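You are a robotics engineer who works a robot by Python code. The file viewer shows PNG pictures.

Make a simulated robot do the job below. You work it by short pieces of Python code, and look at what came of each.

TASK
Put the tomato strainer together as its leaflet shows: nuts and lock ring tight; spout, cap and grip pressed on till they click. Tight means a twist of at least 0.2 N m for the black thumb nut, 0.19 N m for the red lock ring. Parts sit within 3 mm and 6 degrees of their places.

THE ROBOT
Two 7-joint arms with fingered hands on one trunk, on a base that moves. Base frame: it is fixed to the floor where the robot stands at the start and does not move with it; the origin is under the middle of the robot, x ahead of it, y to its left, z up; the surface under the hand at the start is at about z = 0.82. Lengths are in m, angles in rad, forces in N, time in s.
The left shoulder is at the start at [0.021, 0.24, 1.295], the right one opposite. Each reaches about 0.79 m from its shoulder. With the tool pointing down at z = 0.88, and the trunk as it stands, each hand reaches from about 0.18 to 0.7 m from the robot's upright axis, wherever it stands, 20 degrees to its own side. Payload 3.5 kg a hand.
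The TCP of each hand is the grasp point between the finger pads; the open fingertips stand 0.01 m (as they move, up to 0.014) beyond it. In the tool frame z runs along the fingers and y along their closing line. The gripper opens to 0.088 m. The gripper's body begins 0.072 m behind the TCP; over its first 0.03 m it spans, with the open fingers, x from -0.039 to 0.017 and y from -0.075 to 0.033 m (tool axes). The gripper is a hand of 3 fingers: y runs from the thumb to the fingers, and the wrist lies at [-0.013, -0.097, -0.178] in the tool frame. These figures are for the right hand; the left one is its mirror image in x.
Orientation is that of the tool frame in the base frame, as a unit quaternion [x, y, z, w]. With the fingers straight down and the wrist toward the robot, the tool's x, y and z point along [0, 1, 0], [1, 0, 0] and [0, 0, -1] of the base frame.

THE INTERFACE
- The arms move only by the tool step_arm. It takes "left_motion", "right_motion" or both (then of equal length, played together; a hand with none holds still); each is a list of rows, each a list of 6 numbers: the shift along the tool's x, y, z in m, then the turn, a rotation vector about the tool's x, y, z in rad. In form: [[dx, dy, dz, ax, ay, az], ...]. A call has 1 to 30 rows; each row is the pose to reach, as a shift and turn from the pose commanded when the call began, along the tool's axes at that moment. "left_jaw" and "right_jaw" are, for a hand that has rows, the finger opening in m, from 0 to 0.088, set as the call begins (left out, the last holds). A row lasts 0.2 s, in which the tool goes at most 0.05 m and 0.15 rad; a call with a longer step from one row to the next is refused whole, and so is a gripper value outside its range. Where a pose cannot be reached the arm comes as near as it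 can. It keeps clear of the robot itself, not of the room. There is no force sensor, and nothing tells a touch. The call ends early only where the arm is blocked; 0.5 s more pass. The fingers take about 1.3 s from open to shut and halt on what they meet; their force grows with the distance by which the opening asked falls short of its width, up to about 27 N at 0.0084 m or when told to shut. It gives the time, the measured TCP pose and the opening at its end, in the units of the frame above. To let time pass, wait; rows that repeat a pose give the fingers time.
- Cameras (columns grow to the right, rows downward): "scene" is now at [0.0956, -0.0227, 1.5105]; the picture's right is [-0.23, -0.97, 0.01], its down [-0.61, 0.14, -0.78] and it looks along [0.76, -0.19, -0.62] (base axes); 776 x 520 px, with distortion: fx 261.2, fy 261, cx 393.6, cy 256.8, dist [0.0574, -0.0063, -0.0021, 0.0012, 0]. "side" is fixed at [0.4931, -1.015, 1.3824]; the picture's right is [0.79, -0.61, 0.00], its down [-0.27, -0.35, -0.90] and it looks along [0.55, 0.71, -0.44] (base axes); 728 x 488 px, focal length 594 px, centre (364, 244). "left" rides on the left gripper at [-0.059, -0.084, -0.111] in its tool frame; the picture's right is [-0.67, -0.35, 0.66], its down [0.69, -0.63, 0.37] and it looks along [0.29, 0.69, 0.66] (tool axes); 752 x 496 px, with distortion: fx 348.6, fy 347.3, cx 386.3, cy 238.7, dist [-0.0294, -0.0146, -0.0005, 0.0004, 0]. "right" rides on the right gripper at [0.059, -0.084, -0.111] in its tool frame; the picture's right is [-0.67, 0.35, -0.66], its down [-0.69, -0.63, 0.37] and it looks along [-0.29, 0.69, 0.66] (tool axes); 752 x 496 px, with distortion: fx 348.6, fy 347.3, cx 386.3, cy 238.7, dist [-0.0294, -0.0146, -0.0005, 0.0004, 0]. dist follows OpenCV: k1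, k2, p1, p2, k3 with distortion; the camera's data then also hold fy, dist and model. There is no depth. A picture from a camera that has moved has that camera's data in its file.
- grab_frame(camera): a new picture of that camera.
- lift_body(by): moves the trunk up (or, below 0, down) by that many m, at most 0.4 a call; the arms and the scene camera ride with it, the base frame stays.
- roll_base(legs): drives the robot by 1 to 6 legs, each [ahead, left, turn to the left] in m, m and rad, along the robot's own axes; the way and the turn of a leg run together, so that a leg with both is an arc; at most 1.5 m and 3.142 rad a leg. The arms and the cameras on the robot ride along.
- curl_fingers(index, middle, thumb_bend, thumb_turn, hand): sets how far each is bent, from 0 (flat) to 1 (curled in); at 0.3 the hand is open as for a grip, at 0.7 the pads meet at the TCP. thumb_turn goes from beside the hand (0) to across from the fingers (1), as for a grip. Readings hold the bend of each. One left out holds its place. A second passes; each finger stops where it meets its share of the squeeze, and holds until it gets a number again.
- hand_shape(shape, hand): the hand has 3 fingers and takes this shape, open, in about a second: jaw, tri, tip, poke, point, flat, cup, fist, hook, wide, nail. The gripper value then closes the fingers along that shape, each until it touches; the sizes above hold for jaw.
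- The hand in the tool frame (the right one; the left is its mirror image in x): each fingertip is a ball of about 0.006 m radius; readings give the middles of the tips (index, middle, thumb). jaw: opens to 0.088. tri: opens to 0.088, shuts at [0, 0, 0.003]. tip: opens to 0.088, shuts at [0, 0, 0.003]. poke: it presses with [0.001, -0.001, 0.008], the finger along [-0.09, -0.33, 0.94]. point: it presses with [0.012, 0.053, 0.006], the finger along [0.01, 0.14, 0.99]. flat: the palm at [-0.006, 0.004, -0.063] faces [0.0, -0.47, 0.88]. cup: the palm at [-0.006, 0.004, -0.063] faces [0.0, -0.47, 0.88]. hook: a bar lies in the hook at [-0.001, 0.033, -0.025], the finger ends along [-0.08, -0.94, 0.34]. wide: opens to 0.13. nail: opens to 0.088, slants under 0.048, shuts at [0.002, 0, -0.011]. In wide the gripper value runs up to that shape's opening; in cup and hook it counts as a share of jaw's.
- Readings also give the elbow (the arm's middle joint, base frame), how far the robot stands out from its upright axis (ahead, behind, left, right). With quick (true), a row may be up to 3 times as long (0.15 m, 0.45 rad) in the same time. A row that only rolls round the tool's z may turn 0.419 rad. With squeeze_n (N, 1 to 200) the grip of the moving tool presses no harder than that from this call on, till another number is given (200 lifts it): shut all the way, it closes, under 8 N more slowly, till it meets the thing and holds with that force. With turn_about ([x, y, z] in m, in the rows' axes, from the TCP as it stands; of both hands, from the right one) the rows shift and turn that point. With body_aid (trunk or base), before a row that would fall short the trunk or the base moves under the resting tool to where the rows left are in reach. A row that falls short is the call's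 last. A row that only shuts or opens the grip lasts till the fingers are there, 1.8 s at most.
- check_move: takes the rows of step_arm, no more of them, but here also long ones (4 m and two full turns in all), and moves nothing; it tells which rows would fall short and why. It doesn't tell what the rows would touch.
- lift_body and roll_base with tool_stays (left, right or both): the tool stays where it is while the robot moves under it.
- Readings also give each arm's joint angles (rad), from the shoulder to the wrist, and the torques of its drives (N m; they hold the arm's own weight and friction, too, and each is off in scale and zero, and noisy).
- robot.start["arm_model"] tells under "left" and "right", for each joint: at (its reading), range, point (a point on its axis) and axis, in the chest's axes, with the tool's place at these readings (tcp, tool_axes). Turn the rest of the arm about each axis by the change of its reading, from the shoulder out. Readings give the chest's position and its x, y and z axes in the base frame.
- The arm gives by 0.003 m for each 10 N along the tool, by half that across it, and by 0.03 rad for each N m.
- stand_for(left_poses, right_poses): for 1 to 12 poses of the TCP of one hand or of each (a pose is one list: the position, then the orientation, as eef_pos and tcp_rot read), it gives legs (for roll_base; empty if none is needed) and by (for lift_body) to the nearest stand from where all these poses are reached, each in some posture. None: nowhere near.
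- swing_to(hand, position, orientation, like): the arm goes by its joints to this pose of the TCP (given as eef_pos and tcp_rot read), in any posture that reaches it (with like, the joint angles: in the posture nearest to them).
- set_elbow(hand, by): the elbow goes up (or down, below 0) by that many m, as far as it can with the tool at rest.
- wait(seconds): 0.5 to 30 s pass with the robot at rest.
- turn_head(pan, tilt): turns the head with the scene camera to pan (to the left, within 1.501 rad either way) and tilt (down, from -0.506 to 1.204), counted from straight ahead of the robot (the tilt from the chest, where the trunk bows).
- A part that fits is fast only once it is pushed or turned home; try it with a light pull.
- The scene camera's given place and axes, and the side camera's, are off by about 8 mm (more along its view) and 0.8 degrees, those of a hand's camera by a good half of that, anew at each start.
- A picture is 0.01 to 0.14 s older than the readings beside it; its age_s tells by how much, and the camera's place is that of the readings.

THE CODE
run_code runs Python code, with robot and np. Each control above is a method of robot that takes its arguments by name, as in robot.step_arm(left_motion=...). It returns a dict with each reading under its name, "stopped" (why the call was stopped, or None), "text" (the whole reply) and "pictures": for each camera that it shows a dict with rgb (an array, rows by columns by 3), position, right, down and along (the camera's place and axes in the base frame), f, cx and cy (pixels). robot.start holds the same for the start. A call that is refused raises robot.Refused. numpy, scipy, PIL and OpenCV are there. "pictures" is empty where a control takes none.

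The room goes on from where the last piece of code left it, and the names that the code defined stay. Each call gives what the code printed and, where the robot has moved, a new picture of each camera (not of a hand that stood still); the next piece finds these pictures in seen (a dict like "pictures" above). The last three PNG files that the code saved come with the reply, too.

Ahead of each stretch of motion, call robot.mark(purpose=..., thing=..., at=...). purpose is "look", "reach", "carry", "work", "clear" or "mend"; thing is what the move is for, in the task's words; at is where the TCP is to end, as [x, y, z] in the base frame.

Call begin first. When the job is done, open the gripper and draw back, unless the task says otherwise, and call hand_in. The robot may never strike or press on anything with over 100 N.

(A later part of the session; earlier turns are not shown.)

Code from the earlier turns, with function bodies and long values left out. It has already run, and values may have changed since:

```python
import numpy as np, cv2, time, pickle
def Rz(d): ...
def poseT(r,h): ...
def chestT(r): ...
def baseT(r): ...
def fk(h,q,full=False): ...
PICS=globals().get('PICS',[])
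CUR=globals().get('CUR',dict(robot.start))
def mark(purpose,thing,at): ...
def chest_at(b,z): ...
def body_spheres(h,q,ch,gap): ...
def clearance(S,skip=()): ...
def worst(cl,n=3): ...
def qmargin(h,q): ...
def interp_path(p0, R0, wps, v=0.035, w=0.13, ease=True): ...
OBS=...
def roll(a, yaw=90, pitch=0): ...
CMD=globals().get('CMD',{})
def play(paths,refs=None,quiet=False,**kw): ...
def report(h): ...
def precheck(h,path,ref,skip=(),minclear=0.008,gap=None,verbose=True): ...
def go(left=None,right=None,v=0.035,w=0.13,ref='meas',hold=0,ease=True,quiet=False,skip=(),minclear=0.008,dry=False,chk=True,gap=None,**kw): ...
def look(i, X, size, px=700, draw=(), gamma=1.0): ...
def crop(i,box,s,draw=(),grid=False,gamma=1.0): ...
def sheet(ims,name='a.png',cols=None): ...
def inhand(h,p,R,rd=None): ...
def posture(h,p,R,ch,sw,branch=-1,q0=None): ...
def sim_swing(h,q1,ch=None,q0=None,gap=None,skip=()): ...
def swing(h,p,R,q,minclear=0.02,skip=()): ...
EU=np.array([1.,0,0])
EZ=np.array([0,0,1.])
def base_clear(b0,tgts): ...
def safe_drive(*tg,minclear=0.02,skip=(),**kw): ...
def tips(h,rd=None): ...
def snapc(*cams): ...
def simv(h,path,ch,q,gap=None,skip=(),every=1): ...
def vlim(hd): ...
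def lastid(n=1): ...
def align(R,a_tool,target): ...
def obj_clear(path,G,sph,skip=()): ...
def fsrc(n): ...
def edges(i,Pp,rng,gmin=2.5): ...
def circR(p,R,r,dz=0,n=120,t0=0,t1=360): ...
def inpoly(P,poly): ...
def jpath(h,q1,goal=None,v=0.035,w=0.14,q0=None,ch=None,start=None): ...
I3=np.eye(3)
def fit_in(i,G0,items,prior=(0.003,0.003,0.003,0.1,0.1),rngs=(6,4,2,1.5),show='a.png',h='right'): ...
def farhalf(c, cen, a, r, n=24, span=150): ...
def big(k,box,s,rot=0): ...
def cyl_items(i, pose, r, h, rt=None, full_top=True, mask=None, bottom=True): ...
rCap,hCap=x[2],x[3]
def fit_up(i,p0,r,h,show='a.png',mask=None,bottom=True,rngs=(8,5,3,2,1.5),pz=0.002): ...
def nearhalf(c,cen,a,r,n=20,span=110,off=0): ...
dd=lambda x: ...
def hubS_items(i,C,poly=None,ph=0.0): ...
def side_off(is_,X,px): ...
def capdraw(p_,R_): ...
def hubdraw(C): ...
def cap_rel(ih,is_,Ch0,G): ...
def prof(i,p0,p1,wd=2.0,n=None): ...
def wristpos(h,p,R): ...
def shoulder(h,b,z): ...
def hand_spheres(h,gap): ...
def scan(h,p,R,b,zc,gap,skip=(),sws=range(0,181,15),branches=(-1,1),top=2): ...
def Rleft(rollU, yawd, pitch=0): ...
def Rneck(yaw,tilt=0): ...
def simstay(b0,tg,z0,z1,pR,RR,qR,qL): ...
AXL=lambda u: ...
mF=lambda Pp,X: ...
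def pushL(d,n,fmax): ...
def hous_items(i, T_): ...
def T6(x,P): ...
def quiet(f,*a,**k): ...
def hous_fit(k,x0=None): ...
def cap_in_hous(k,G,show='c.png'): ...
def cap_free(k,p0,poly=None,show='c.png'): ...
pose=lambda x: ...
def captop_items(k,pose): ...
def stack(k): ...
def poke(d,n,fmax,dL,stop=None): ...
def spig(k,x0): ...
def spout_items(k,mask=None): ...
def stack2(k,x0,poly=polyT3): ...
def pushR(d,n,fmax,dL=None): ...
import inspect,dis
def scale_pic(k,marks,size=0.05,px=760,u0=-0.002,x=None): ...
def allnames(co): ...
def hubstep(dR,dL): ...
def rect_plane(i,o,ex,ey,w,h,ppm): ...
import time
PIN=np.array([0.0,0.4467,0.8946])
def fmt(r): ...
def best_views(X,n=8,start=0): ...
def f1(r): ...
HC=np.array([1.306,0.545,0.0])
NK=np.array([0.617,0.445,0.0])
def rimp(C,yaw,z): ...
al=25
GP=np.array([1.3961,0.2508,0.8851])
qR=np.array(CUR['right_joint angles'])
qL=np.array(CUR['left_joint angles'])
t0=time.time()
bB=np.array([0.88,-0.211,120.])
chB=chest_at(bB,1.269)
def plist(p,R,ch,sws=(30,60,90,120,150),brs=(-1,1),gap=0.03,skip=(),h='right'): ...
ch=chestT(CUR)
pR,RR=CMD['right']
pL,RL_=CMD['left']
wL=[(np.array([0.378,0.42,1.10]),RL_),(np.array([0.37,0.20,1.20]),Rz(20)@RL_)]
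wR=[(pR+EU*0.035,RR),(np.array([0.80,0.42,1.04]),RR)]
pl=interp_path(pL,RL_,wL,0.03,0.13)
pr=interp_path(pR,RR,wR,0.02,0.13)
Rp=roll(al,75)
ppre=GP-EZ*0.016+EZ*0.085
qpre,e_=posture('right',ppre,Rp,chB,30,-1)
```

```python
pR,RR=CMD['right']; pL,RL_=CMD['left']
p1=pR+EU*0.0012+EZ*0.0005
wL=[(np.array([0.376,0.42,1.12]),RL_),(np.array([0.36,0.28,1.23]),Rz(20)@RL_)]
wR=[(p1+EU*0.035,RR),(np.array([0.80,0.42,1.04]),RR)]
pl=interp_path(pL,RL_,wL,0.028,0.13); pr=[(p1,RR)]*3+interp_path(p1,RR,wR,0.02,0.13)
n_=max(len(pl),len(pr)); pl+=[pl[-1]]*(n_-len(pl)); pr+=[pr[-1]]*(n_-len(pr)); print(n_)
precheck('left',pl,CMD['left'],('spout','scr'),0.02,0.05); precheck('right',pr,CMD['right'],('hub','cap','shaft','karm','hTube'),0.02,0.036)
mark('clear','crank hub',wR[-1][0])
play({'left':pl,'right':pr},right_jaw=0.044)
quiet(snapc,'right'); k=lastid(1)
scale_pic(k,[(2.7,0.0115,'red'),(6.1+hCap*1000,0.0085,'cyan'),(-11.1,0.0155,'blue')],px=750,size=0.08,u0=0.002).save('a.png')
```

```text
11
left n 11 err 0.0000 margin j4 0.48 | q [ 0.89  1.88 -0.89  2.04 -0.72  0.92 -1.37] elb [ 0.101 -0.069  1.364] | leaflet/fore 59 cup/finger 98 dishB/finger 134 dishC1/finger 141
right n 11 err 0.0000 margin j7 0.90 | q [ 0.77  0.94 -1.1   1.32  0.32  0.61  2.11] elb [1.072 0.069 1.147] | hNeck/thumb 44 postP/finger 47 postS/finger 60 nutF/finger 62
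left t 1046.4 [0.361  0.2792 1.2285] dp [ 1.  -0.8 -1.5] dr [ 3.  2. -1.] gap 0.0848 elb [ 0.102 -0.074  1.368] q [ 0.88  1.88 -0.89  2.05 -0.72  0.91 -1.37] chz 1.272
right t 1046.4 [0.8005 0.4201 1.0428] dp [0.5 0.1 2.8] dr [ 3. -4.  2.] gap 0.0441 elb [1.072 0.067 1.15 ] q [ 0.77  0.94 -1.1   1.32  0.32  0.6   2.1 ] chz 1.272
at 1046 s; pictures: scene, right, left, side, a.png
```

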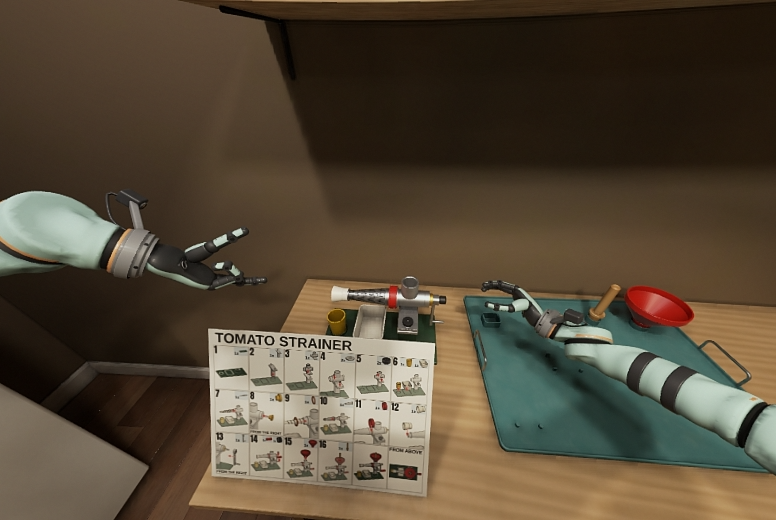

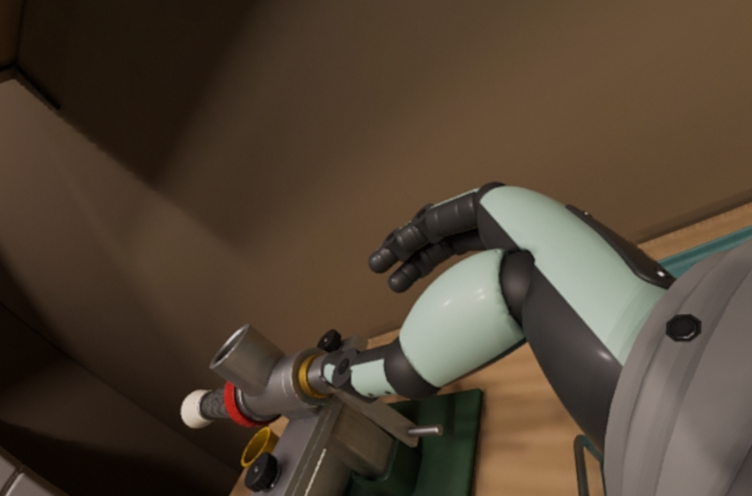

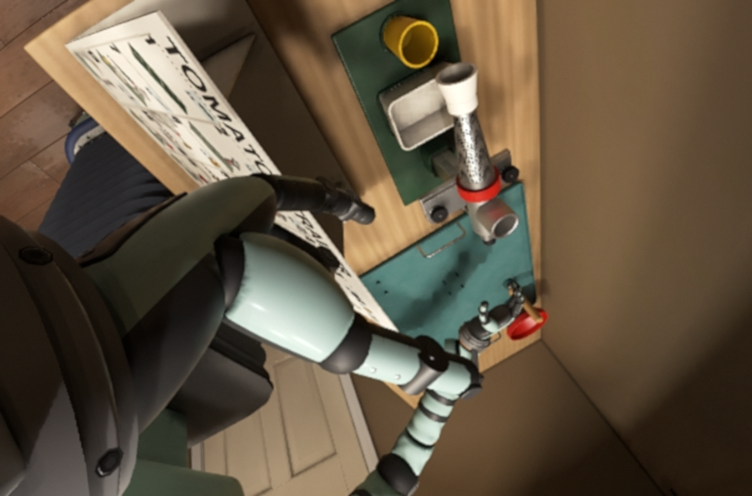

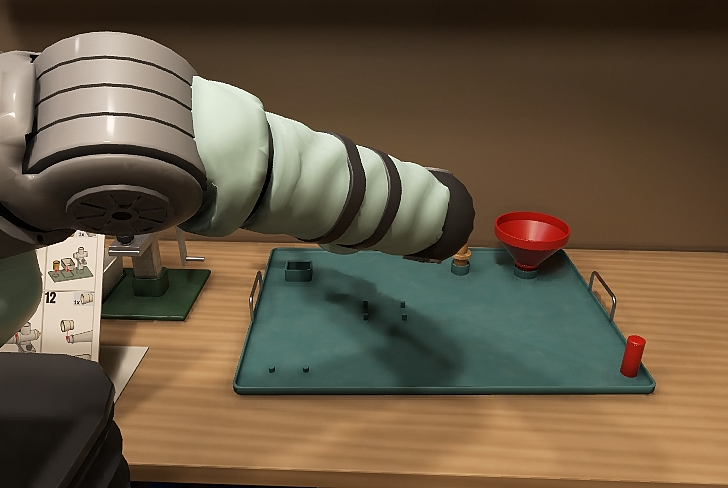

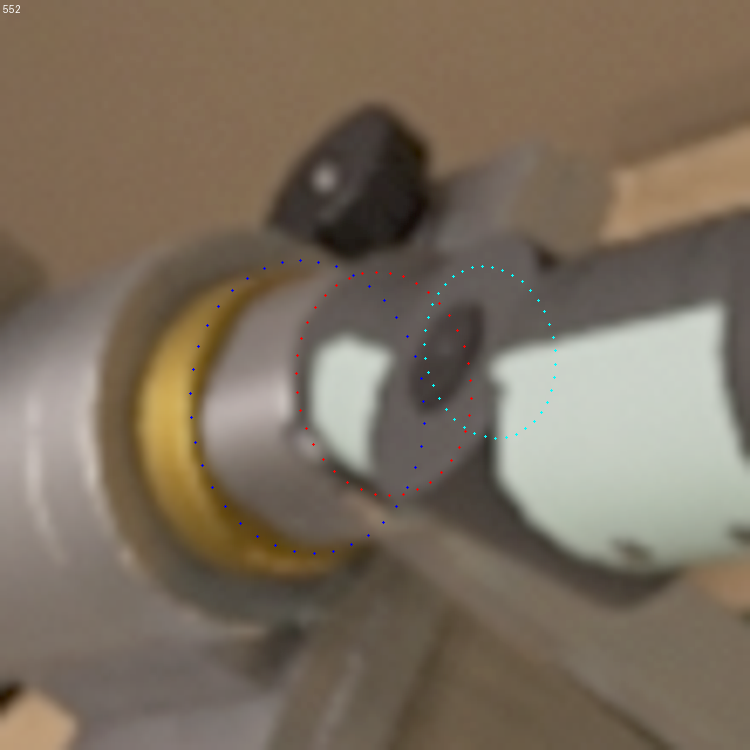

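```python
ch=chestT(CUR); chB=chest_at(bB,ch[0][2])
qpre,e_=posture('right',ppre,Rp,chB,30,-1)
pf,Rf=fk('right',qpre)[:2]; pS=ch[0]+ch[1]@pf; RS=ch[1]@Rf; print(np.round(pS,3))
print(sim_swing('right',qpre))
qs=np.array(CUR['right_joint angles'])
print([np.round(ch[0]+ch[1]@fk('right',qs*(1-t_)+qpre*t_)[0],2).tolist() for t_ in np.linspace(0,1,7)])
```

```text
[ 1.305 -0.013  0.955]
swing right cap/finger 86 shaft/finger 94 hub/finger 102 karm/finger 115 mid [0.9865 0.4378 1.0282]
0.08602794913008702
[[0.8, 0.42, 1.05], [0.81, 0.44, 1.05], [0.87, 0.46, 1.05], [0.99, 0.44, 1.03], [1.12, 0.35, 0.99], [1.24, 0.2, 0.96], [1.31, -0.01, 0.96]]
at 1046 s; pictures: none, as the robot has not moved
```

```python
mark('reach','red grip',GP-EZ*0.016)
swing('right',pS,RS,qpre)
safe_drive(bB)
report('right'); report('left')
quiet(snapc,'right','side'); kR,kS=lastid(2)
sheet([look(kR,GP-EZ*0.03,0.16,px=600,gamma=0.8),look(kS,GP-EZ*0.0,0.25,px=600,gamma=0.8)],'a.png',2)
```

```text
swing right cap/finger 86 shaft/finger 94 hub/finger 102 karm/finger 115 mid [0.9865 0.4378 1.0282]
right t 1049.9 [ 1.3039 -0.0136  0.9551] dp [-1.4 -0.8 -0. ] dr [-2. -1. -0.] gap 0.0442 elb [ 1.    -0.216  1.01 ] q [-0.3   0.39  0.97  1.98  0.68 -1.66  0.33] chz 1.268
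drive left leaflet/finger 83 spout/finger 221 scrD/finger 236
drive right grip/finger 59 handleR/finger 105 tray/finger 117
base margin 0.015
base [  0.8845  -0.2104 121.7621]
right t 1052.5 [1.3876 0.2669 0.9547] dp [0. 0. 0.] dr [0. 0. 0.] gap 0.0442 elb [ 1.239 -0.07   1.01 ] q [-0.3   0.39  0.97  1.98  0.68 -1.66  0.33] chz 1.268
left t 1052.5 [0.4366 0.0082 1.2312] dp [0. 0. 0.] dr [0. 0. 0.] gap 0.0848 elb [ 0.402 -0.427  1.366] q [ 0.89  1.88 -0.89  2.04 -0.72  0.92 -1.36] chz 1.268
at 1052 s; pictures: scene, right, left, side, a.png
```

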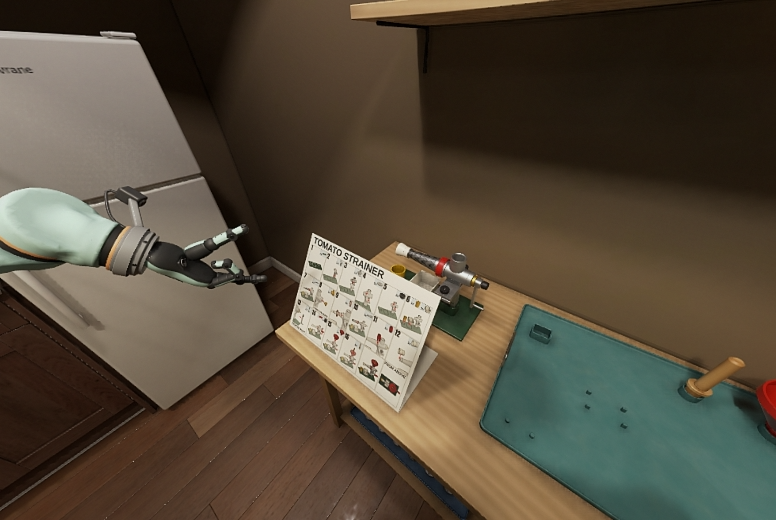

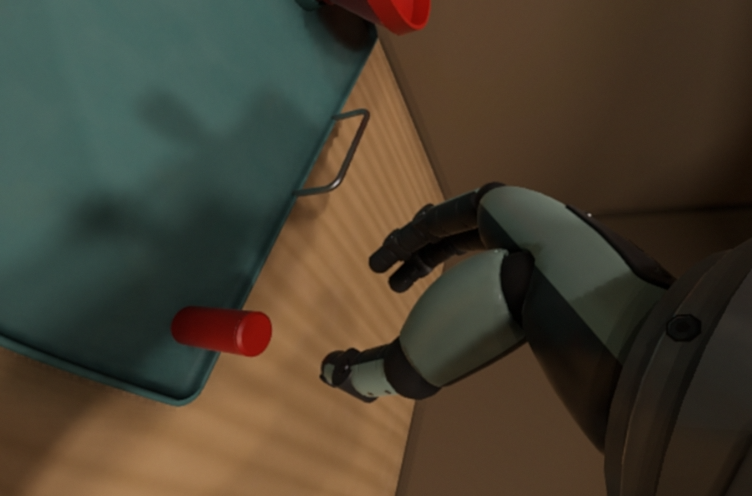

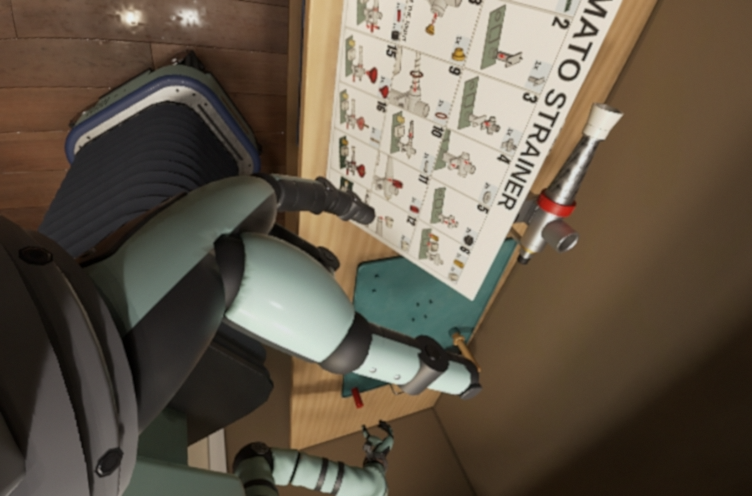

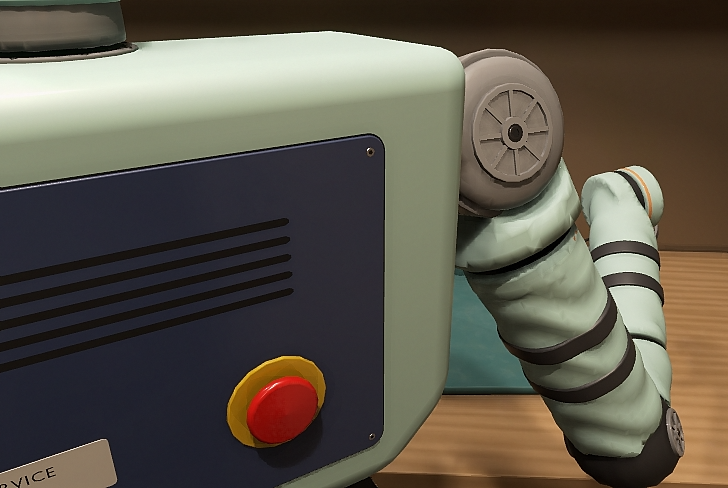

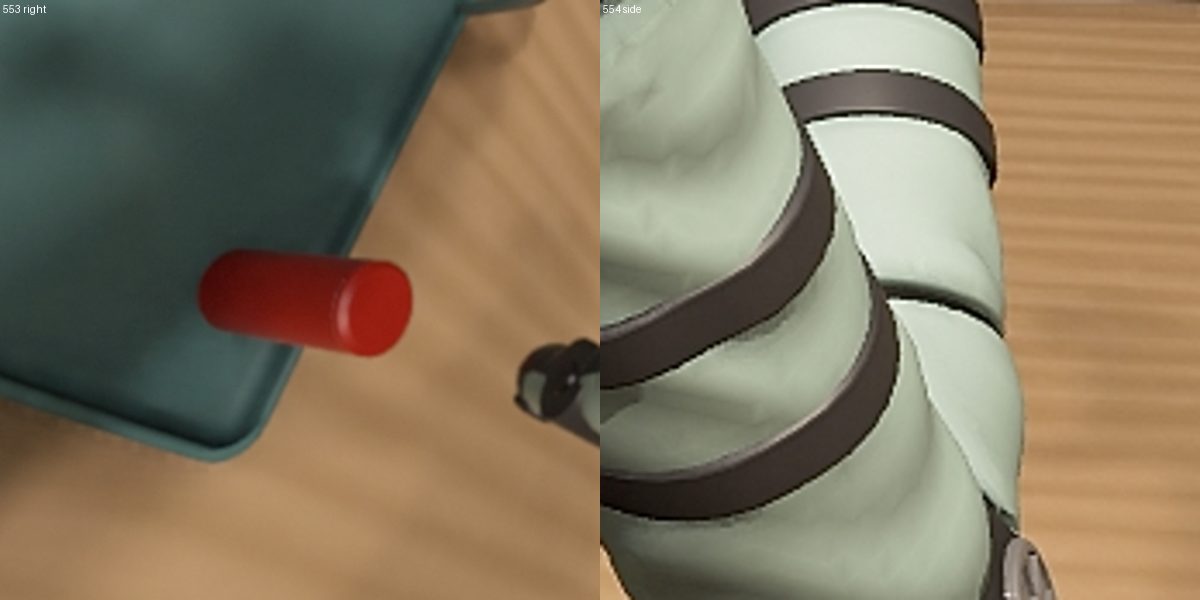

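```python
print(fsrc('fit_up')); print(fsrc('cyl_items')); print(fsrc('efit')); print(fsrc('edges'))
r_=fit_up(kR,GP,0.0115,0.059); print(r_)
```

```text
# none fit_up
None
# none cyl_items
None
# none efit
None
# none edges
None
efit [-0.0006  0.0005  0.0012] sd [0.42 0.17 0.55] n 76 med 0.19
[1.3955 0.2513 0.8863]
at 1052 s; pictures: a.png
```

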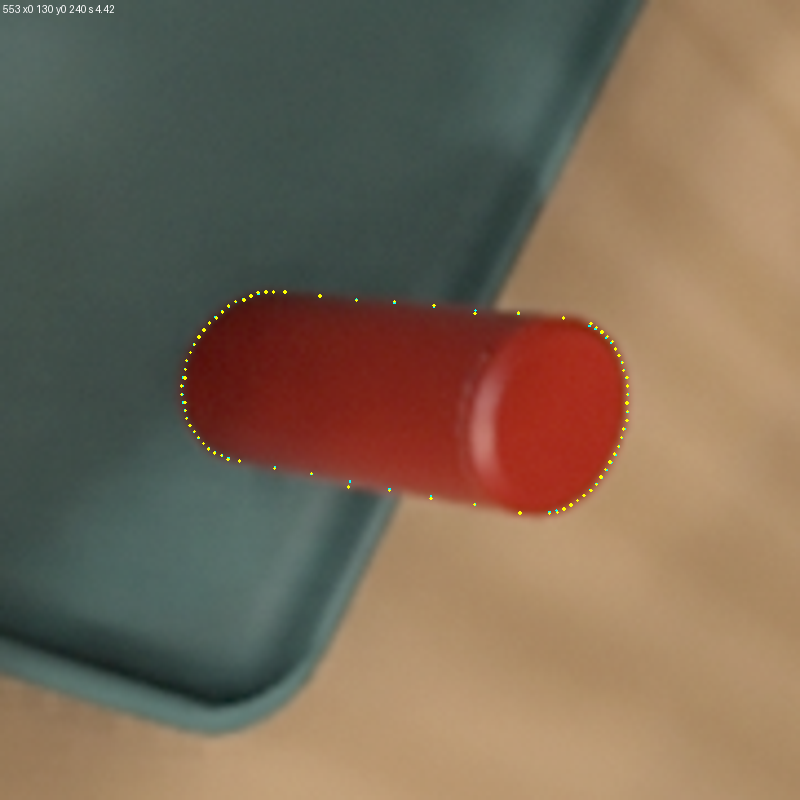

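```python
GPt=np.array([1.3955,0.2513,0.8860]); al=22
Rp=roll(al,75); pp=GPt-EZ*0.014-Rp@np.array([-0.002,0,0.001])
mark('reach','red grip',pp)
go(right=[(pp+EZ*0.035,Rp),(pp,Rp)],v=0.02,skip=('grip',),gap=0.044)
quiet(snapc,'right'); kR=lastid(1)
def fing_mask(i):
    return None
Gg0=inhand('right',GPt,I3)
print(np.round(Gg0[0]*1000,1),np.round(Gg0[1][:,2],3))
im=look(kR,GPt-EZ*0.025,0.11,px=900,gamma=0.7,draw=[circR(GPt,I3,0.0115),circR(GPt,I3,0.0115,-0.059)] if False else ()); im.save('a.png')
```

```text
right n 6 err 0.0000 margin j4 0.55 | q [-0.34  0.29  0.91  1.82  0.54 -1.34  0.26] elb [ 1.222 -0.096  1.001] | tray/finger 34 table/finger 41 handleR/finger 67 hopperA/finger 173
right t 1054.0 [1.3925 0.2517 0.8723] dp [-0.8 -0.2  0.1] dr [-2. -5.  0.] gap 0.0442 elb [ 1.221 -0.098  1.004] q [-0.34  0.29  0.91  1.83  0.54 -1.34  0.26] chz 1.270
[ -6.9   0.4 -12.5] [-0.379  0.    -0.925]
at 1054 s; pictures: scene, right, left, side, a.png
```

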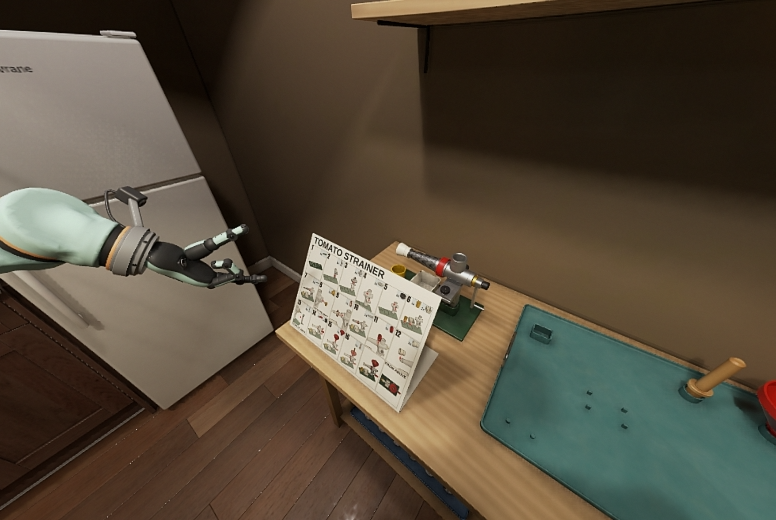

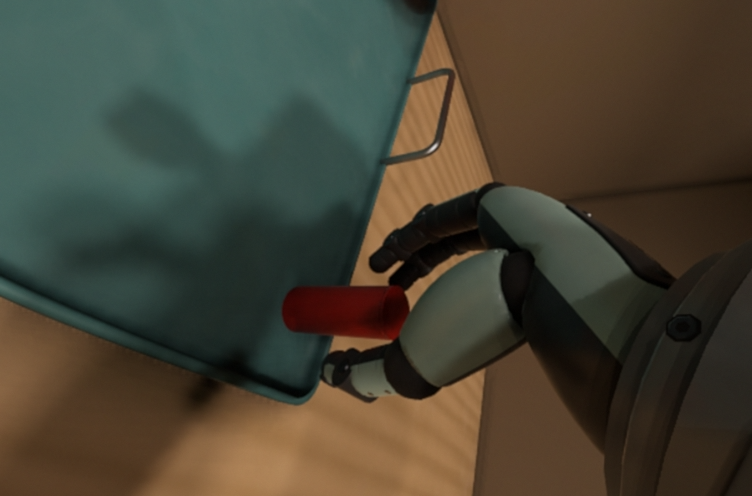

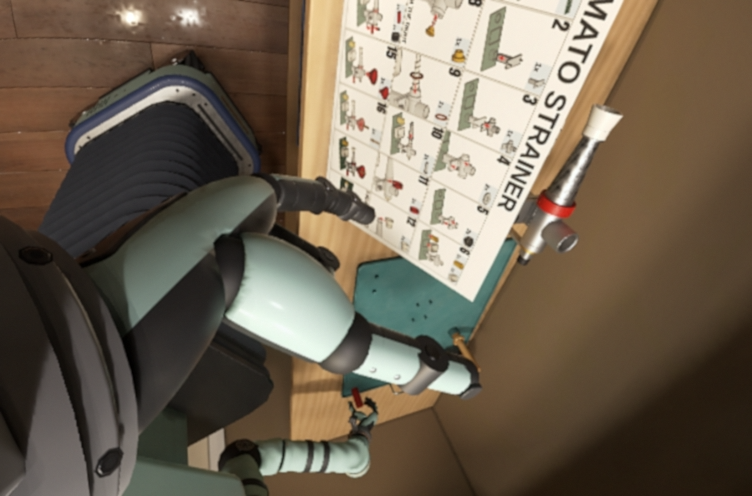

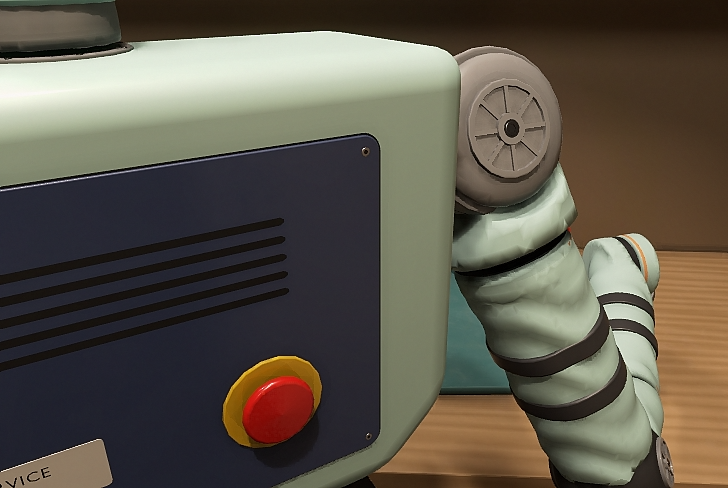

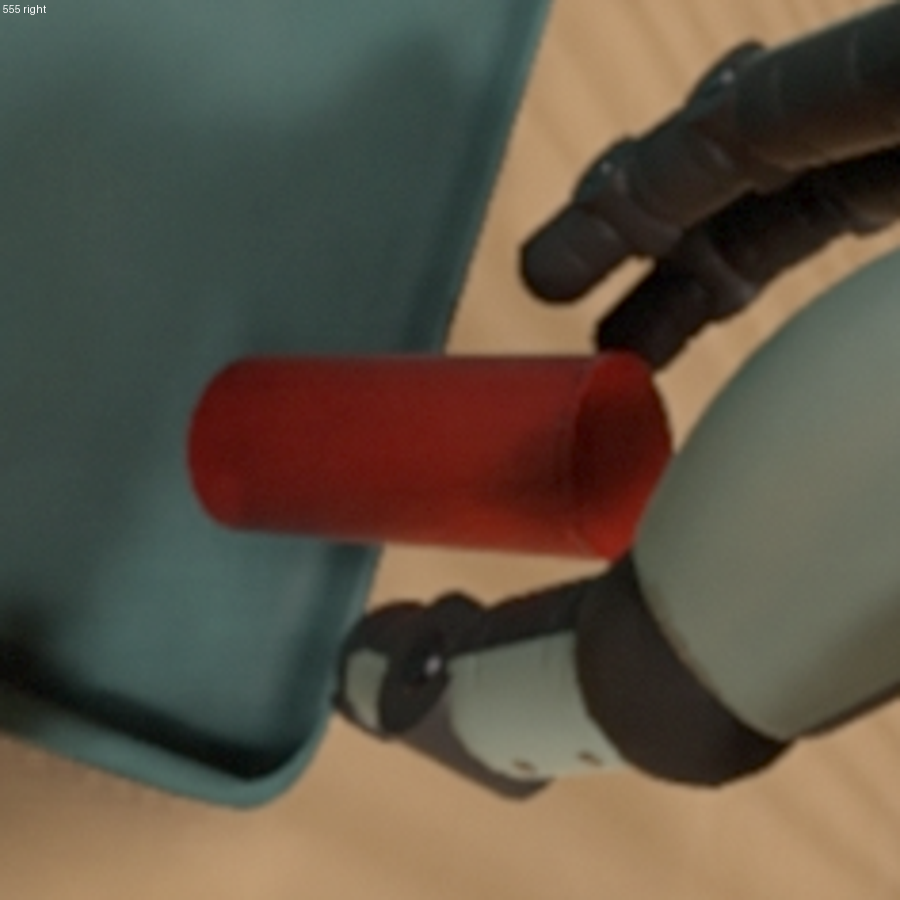

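```python
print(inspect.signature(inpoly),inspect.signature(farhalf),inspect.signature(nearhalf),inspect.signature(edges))
rG,hG=0.0115,0.059
polyG=[(402,318),(415,290),(460,250),(460,420),(318,420),(318,345),(385,338)]
def grip_items(i,pose,poly=None,r=lambda x:rG,h=lambda x:hG):
    poly=polyG if poly is None else poly
    return cyl_items(i,pose,r,h,full_top=False,mask=lambda uv:~inpoly(uv,poly))
try:
    Gg=fit_in(kR,Gg0,grip_items,prior=(0.003,0.003,0.003,0.01,0.01))
except Exception as e:
    print('ERR',e); dis.dis(inpoly)
```

```text
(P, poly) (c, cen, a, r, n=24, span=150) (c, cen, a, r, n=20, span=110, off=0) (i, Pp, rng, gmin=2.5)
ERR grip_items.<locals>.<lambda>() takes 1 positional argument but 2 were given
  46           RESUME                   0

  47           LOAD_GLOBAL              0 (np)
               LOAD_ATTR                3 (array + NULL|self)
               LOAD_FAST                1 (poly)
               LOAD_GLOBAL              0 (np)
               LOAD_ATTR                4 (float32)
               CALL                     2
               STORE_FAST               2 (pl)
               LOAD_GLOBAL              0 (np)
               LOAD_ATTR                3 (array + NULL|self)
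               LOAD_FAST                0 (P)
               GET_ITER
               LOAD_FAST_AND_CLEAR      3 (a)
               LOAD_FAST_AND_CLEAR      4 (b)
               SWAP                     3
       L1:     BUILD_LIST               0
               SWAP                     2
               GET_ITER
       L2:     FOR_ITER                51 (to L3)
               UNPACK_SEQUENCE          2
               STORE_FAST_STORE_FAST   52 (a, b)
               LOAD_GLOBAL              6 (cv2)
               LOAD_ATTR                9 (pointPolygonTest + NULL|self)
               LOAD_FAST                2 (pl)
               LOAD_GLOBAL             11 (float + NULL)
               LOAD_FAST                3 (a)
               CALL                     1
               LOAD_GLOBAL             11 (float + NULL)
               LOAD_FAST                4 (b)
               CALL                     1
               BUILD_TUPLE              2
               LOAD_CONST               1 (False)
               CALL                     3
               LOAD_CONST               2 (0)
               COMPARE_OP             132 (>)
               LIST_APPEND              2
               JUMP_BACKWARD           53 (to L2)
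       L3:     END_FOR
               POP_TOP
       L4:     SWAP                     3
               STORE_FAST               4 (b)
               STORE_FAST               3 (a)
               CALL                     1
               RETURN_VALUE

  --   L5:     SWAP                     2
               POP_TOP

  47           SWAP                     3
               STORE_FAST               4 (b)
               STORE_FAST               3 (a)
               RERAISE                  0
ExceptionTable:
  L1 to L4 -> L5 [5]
at 1054 s; pictures: none, as the robot has not moved
```

```python
def grip_items(i,pose,poly=None,r=lambda x:rG,h=lambda x:hG):
    poly=polyG if poly is None else poly
    return cyl_items(i,pose,r,h,full_top=False,mask=lambda P,uv:~inpoly(uv,poly))
Gg=fit_in(kR,Gg0,grip_items,prior=(0.003,0.003,0.003,0.01,0.01))
print(np.round(np.array(CUR['right_fingertips']),4))
```

```text
Traceback (most recent call last):
  File "code428", line 15, in fit_in
    x=efit(items(i,lambda x:held(h,Gx(x),rd)),np.zeros(len(prior)),prior,rngs=rngs)
  File "code394", line 23, in efit
    if m is not None: ok&=m(Pp,X)
                          ~^^^^^^
  File "code576", line 3, in <lambda>
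    return cyl_items(i,pose,r,h,full_top=False,mask=lambda P,uv:~inpoly(uv,poly))
                                                                 ~~~~~~^^^^^^^^^
  File "code394", line 47, in inpoly
    pl=np.array(poly,np.float32); return np.array([cv2.pointPolygonTest(pl,(float(a),float(b)),False)>0 for a,b in P])
                                                                                                            ^^^
ValueError: too many values to unpack (expected 2)
at 1054 s; pictures: none, as the robot has not moved
```

```python
def grip_items(i,pose,poly=None,r=lambda x:rG,h=lambda x:hG):
    poly=polyG if poly is None else poly
    return cyl_items(i,pose,r,h,full_top=False,mask=lambda uv,X:~inpoly(uv,poly))
Gg=fit_in(kR,Gg0,grip_items,prior=(0.003,0.003,0.003,0.01,0.01))
p_,R_=poseT(CUR,'right'); print(np.round((np.array(tips('right',CUR))-p_)@R_*1000,1))
```

```text
efit [-0.0008  0.0015  0.0015 -0.0016 -0.0049] sd [0.45 0.6  0.7  6.32 8.84] n 57 med 0.21
in hand [-0.0077  0.0019 -0.011 ] [-0.374  0.    -0.927] world [1.3971 0.2524 0.8849] axis [-0.005  0.002  1.   ]
[[  5.3  28.2   3.3]
 [-10.1  27.9   2.5]
 [  0.1 -28.5   2.8]]
at 1054 s; pictures: a.png
```

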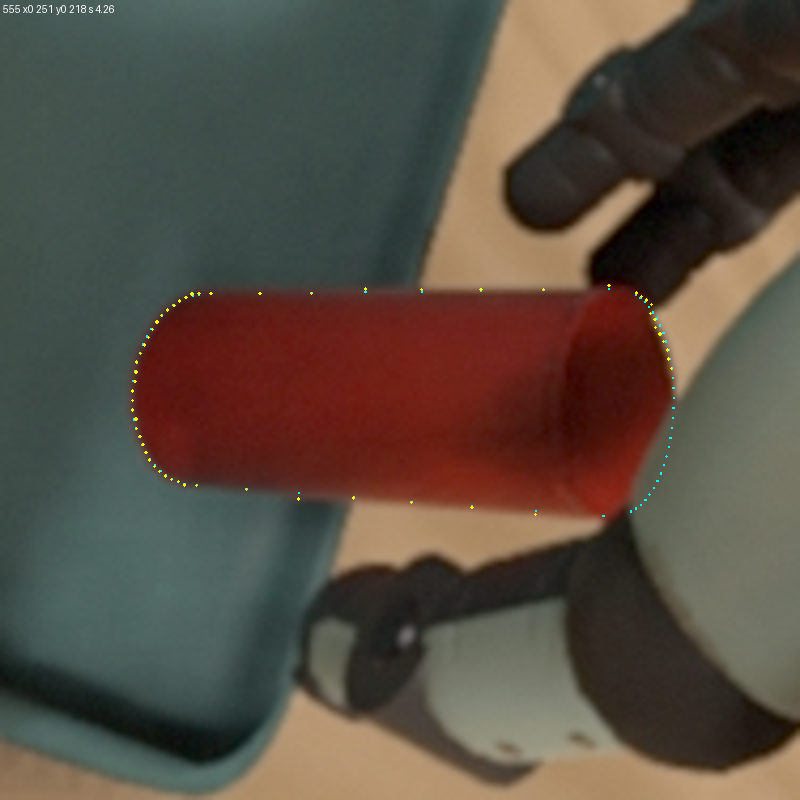

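```python
pR,RR=CMD['right']; p1=pR-EZ*0.0015+RR[:,1]*0.0005
quiet(play,{'right':[(p1,RR)]*6},right_jaw=0.0,squeeze_n=18)
print('gap',CUR['right_finger_gap'])
quiet(snapc,'right'); k1=lastid(1)
mark('carry','red grip',PIN+EU*0.77)
play({'right':interp_path(p1,RR,[(p1+EZ*0.04,RR)],0.015,0.1)})
quiet(snapc,'right'); k2=lastid(1)
sheet([crop(k_,(250,200,470,420),3.4,gamma=0.7) for k_ in (k1,k2)],'b.png',2)
```

```text
gap 0.0139
right t 1056.7 [1.3921 0.2529 0.9107] dp [-1.4  0.5  0. ] dr [-2. -5.  0.] gap 0.0115 elb [ 1.228 -0.093  1.008] q [-0.34  0.32  0.95  1.92  0.63 -1.5   0.3 ] chz 1.270
at 1057 s; pictures: scene, right, side, b.png
```

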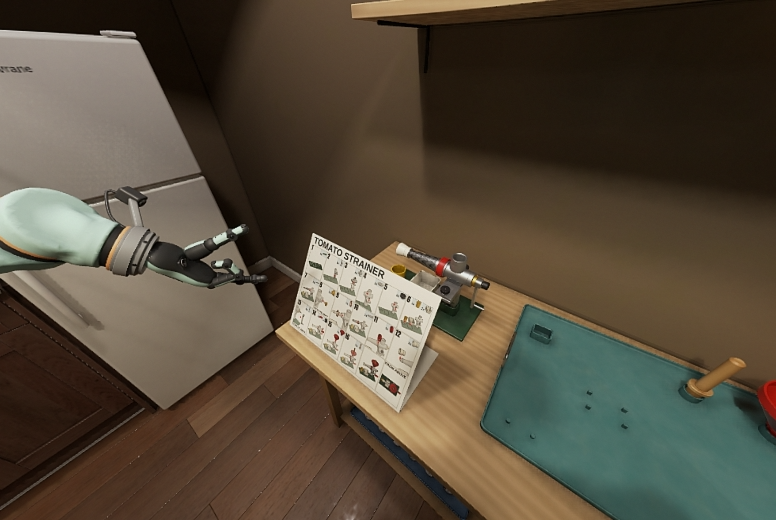

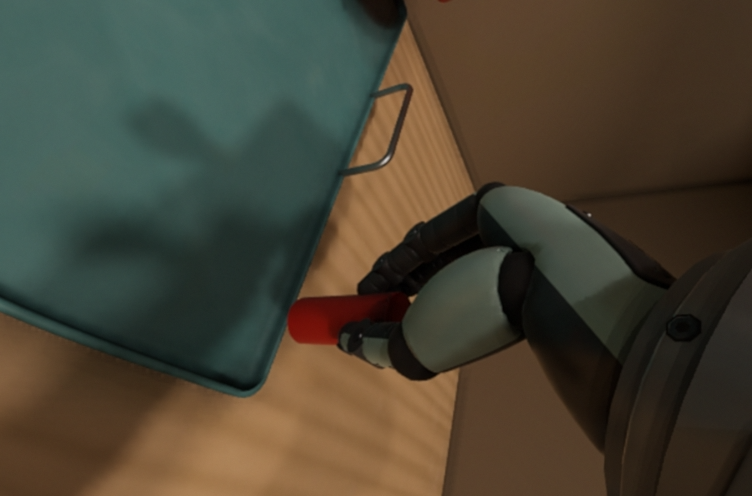

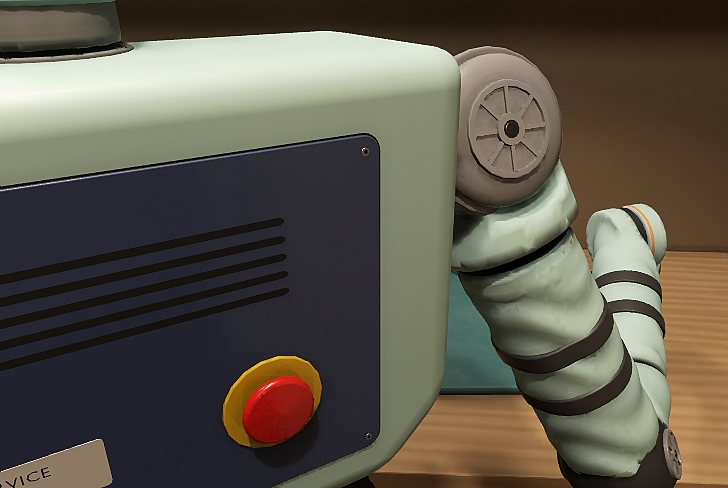

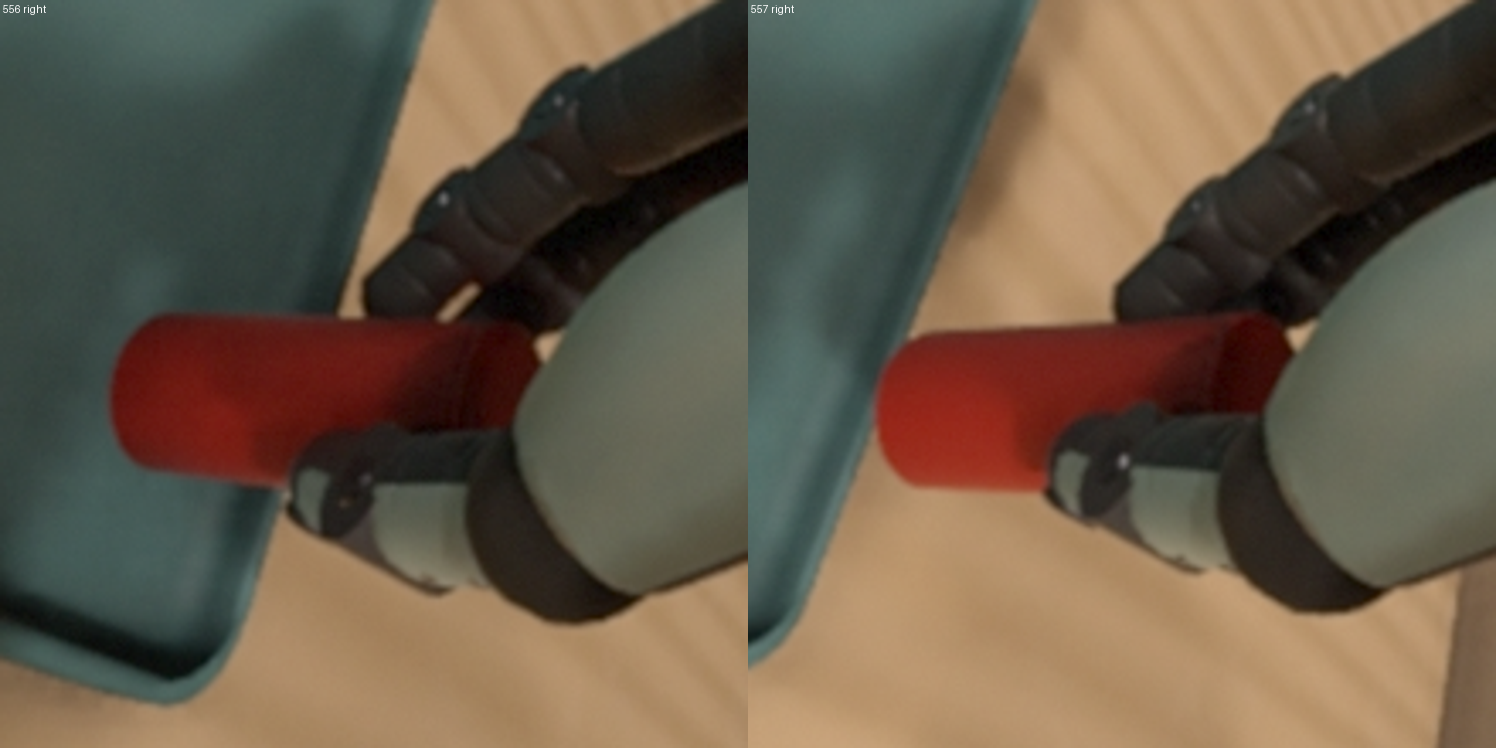

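```python
polyG=[(402,316),(412,290),(460,250),(460,420),(333,420),(334,338),(342,320),(362,315)]
for k_ in (k1,k2):
    Gg2=fit_in(k_,Gg,grip_items,prior=(0.003,0.003,0.002,0.15,0.15),rngs=(8,5,3,2,1.5))
    rd_=PICS[k_]['rd']; p_,R_=poseT(rd_,'right'); print(np.round((np.array(tips('right',rd_))-p_)@R_*1000,1), rd_['right_bend'])
```

```text
efit [-0.0031 -0.0023 -0.     -0.0006  0.0274] sd [ 1.14  1.46  1.49 14.09 25.44] n 45 med 0.19
in hand [-0.0107 -0.0004 -0.011 ] [-0.399  0.008 -0.917] world [1.3975 0.2491 0.8847] axis [0.023 0.002 1.   ]
[[  5.4  10.9   3.4]
 [ -9.3  13.1   4.2]
 [ -0.3 -15.1   3. ]] [0.66, 0.63, 0.63, 1.0]
efit [-0.0028 -0.001  -0.0007 -0.0397 -0.0511] sd [ 1.18  1.49  1.49 14.53 25.01] n 47 med 0.25
in hand [-0.0104  0.0009 -0.0116] [-0.318  0.026 -0.948] world [1.3983 0.2523 0.9257] axis [-0.057  0.04   0.998]
[[  4.3  10.8   2.6]
 [ -9.4  14.7   4.3]
 [ -0.1 -13.6   3. ]] [0.66, 0.63, 0.63, 1.0]
at 1057 s; pictures: a.png
```

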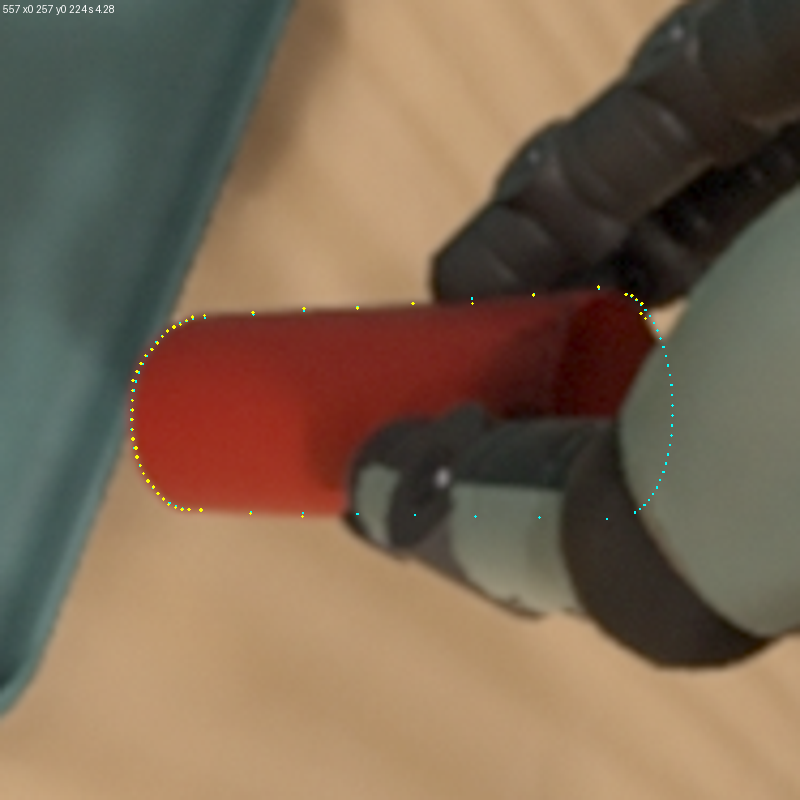

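```python
for j in range(2):
    quiet(snapc,'right'); k_=lastid(1)
    r_=robot.grab_frame(camera='right'); print([x_ for x_ in r_.keys()][:8], r_.get('t'), r_.get('right_finger_gap'))
    Gg3=fit_in(k_,Gg2,grip_items,prior=(0.003,0.003,0.002,0.15,0.15),rngs=(4,3,2,1.5))
    time.sleep(1.5)
sheet([crop(k__,(270,250,430,390),4.6,gamma=0.7) for k__ in (k2,k_)],'b.png',2)
```

```text
['stopped', 'text', 'taken', 'pictures'] None None
efit [-0.     -0.0002 -0.0002  0.0023  0.002 ] sd [ 1.16  1.47  1.48 14.13 24.44] n 46 med 0.20
in hand [-0.0105  0.0006 -0.0119] [-0.321  0.024 -0.947] world [1.3982 0.2521 0.9259] axis [-0.055  0.038  0.998]
['stopped', 'text', 'taken', 'pictures'] None None
efit [ 0.     -0.0003 -0.0001  0.0037 -0.001 ] sd [ 1.16  1.48  1.48 14.21 24.43] n 47 med 0.26
in hand [-0.0104  0.0006 -0.0118] [-0.318  0.022 -0.948] world [1.3982 0.2521 0.9258] axis [-0.058  0.036  0.998]
at 1057 s; pictures: a.png, b.png
```

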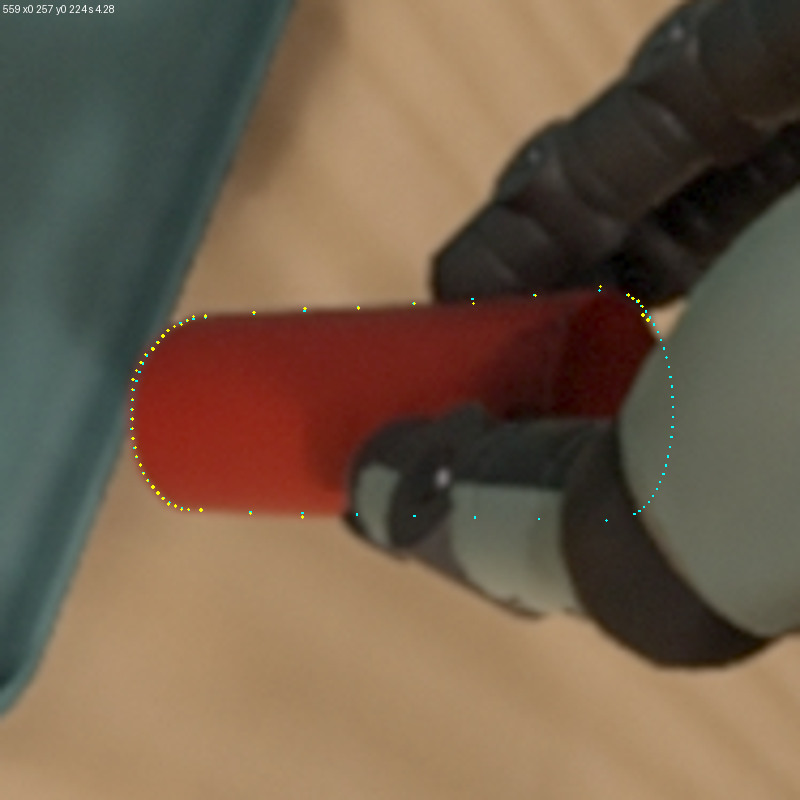

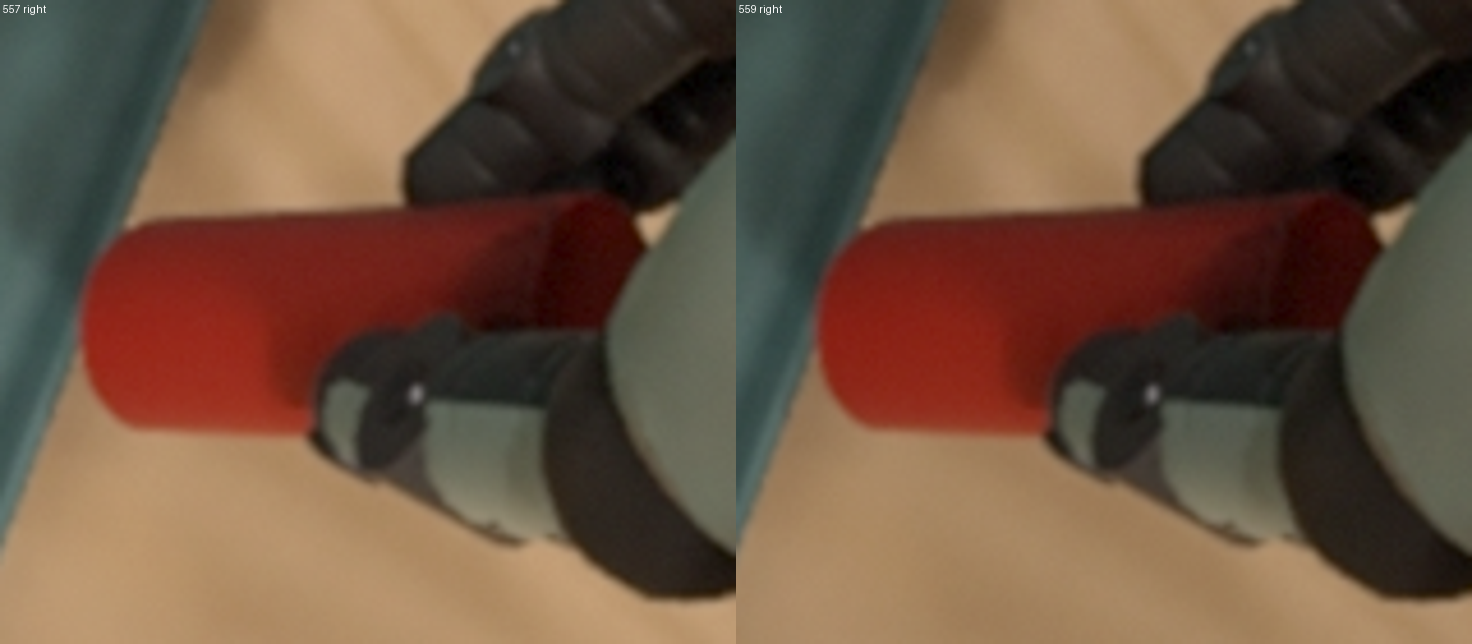

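```python
Gg=Gg3; OBS.pop('grip',None)
ch=chestT(CUR); qR=np.array(CUR['right_joint angles'])
def grip_tcp(G,mouth,R0=None,axis=EU):
    R0=roll(-90+19,90) if R0 is None else R0
    Rt=align(R0,G[1][:,2],axis); top=np.array(mouth)+axis*hG
    return top-Rt@G[0],Rt
for m_ in (0.7185,0.689):
    p_,R_=grip_tcp(Gg,PIN+EU*m_); print(np.round(p_,4),np.round(R_[:,1],2),np.round(R_[:,2],2)); plist(p_,R_,ch,sws=(15,30,45),brs=(-1,),gap=0.014,skip=('pin',))
p_pre,R_pre=grip_tcp(Gg,PIN+EU*0.735+EZ*0.015)
q1,e_=posture('right',p_pre,R_pre,ch,25,-1); print(np.round(q1,2),e_)
pa=jpath('right',q1,goal=(p_pre,R_pre),v=0.04,w=0.13)
simv('right',pa,ch,qR,0.014,(),2)
sphG=[np.r_[0,0,-z_,0.0115] for z_ in np.linspace(0.008,0.051,5)]
print(obj_clear(pa,Gg,sphG))
```

```text
[0.763  0.4464 0.9007] [ 0.02  1.   -0.  ] [-0.95  0.02 -0.32]
  br -1 sw 15 [ 0.43  0.25  0.08  1.03  1.58 -0.48  0.18] m 0.65 handleL/finger 14 holder/finger 56 tray/finger 62
  br -1 sw 30 [ 0.43  0.37 -0.14  1.03  1.76 -0.33  0.14] m 0.77 handleL/finger 14 holder/finger 56 tray/finger 62
  br -1 sw 45 [ 0.46  0.49 -0.37  1.03  2.12 -0.19 -0.08] m 0.74 handleL/finger 14 holder/finger 56 tray/finger 62
[0.7335 0.4464 0.9007] [ 0.02  1.   -0.  ] [-0.95  0.02 -0.32]
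  br -1 sw 15 [ 0.48  0.22  0.03  0.96  1.59 -0.41  0.14] m 0.63 handleL/finger 21 karm/finger 36 gbase/finger 63
  br -1 sw 30 [ 0.49  0.34 -0.19  0.96  1.79 -0.27  0.09] m 0.74 handleL/finger 21 karm/finger 36 gbase/finger 63
  br -1 sw 45 [ 0.53  0.45 -0.43  0.96  2.23 -0.14 -0.2 ] m 0.63 handleL/finger 21 karm/finger 36 gbase/finger 63
[ 0.38  0.35 -0.03  1.13  1.56 -0.43  0.33] 4.2720544818437265e-16
0 [1.378 0.263 0.905] e 0.000 [-0.32  0.32  0.93  1.89  0.65 -1.47  0.29] m j4 0.62 sw 30 tray/finger 67 table/finger 74
2 [1.316 0.305 0.883] e 0.000 [-0.23  0.3   0.87  1.83  0.73 -1.4   0.27] m j4 0.68 sw 27 tray/finger 46 table/finger 53
4 [1.248 0.341 0.866] e 0.000 [-0.15  0.28  0.81  1.76  0.81 -1.32  0.25] m j2 0.68 sw 21 tray/thumb 29 table/thumb 36
6 [1.176 0.371 0.857] e 0.000 [-0.06  0.25  0.76  1.69  0.89 -1.26  0.22] m j2 0.65 sw 15 tray/thumb 20 table/thumb 27
8 [1.102 0.396 0.857] e 0.000 [ 0.03  0.21  0.72  1.61  0.98 -1.2   0.2 ] m j2 0.61 sw 9 tray/finger 19 table/finger 26
10 [1.026 0.414 0.863] e 0.000 [ 0.13  0.17  0.68  1.52  1.07 -1.14  0.18] m j2 0.57 sw 3 tray/finger 24 table/finger 31
12 [0.95  0.427 0.875] e 0.000 [ 0.23  0.11  0.65  1.43  1.15 -1.08  0.17] m j2 0.52 sw -3 tray/finger 35 table/finger 42
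14 [0.874 0.436 0.892] e 0.000 [ 0.34  0.05  0.64  1.32  1.21 -1.02  0.18] m j2 0.45 sw -9 holder/finger 46 tray/finger 51
16 [0.798 0.444 0.911] e 0.000 [ 0.46 -0.01  0.64  1.18  1.25 -0.92  0.19] m j2 0.39 sw -18 handleL/finger 21 holder/finger 57
17 [0.78  0.446 0.916] e 0.000 [ 0.49 -0.03  0.65  1.14  1.25 -0.89  0.2 ] m j2 0.37 sw -21 handleL/finger 27 pin/finger 57
tray -15 table -9 handleL 4
at 1057 s; pictures: none, as the robot has not moved
```

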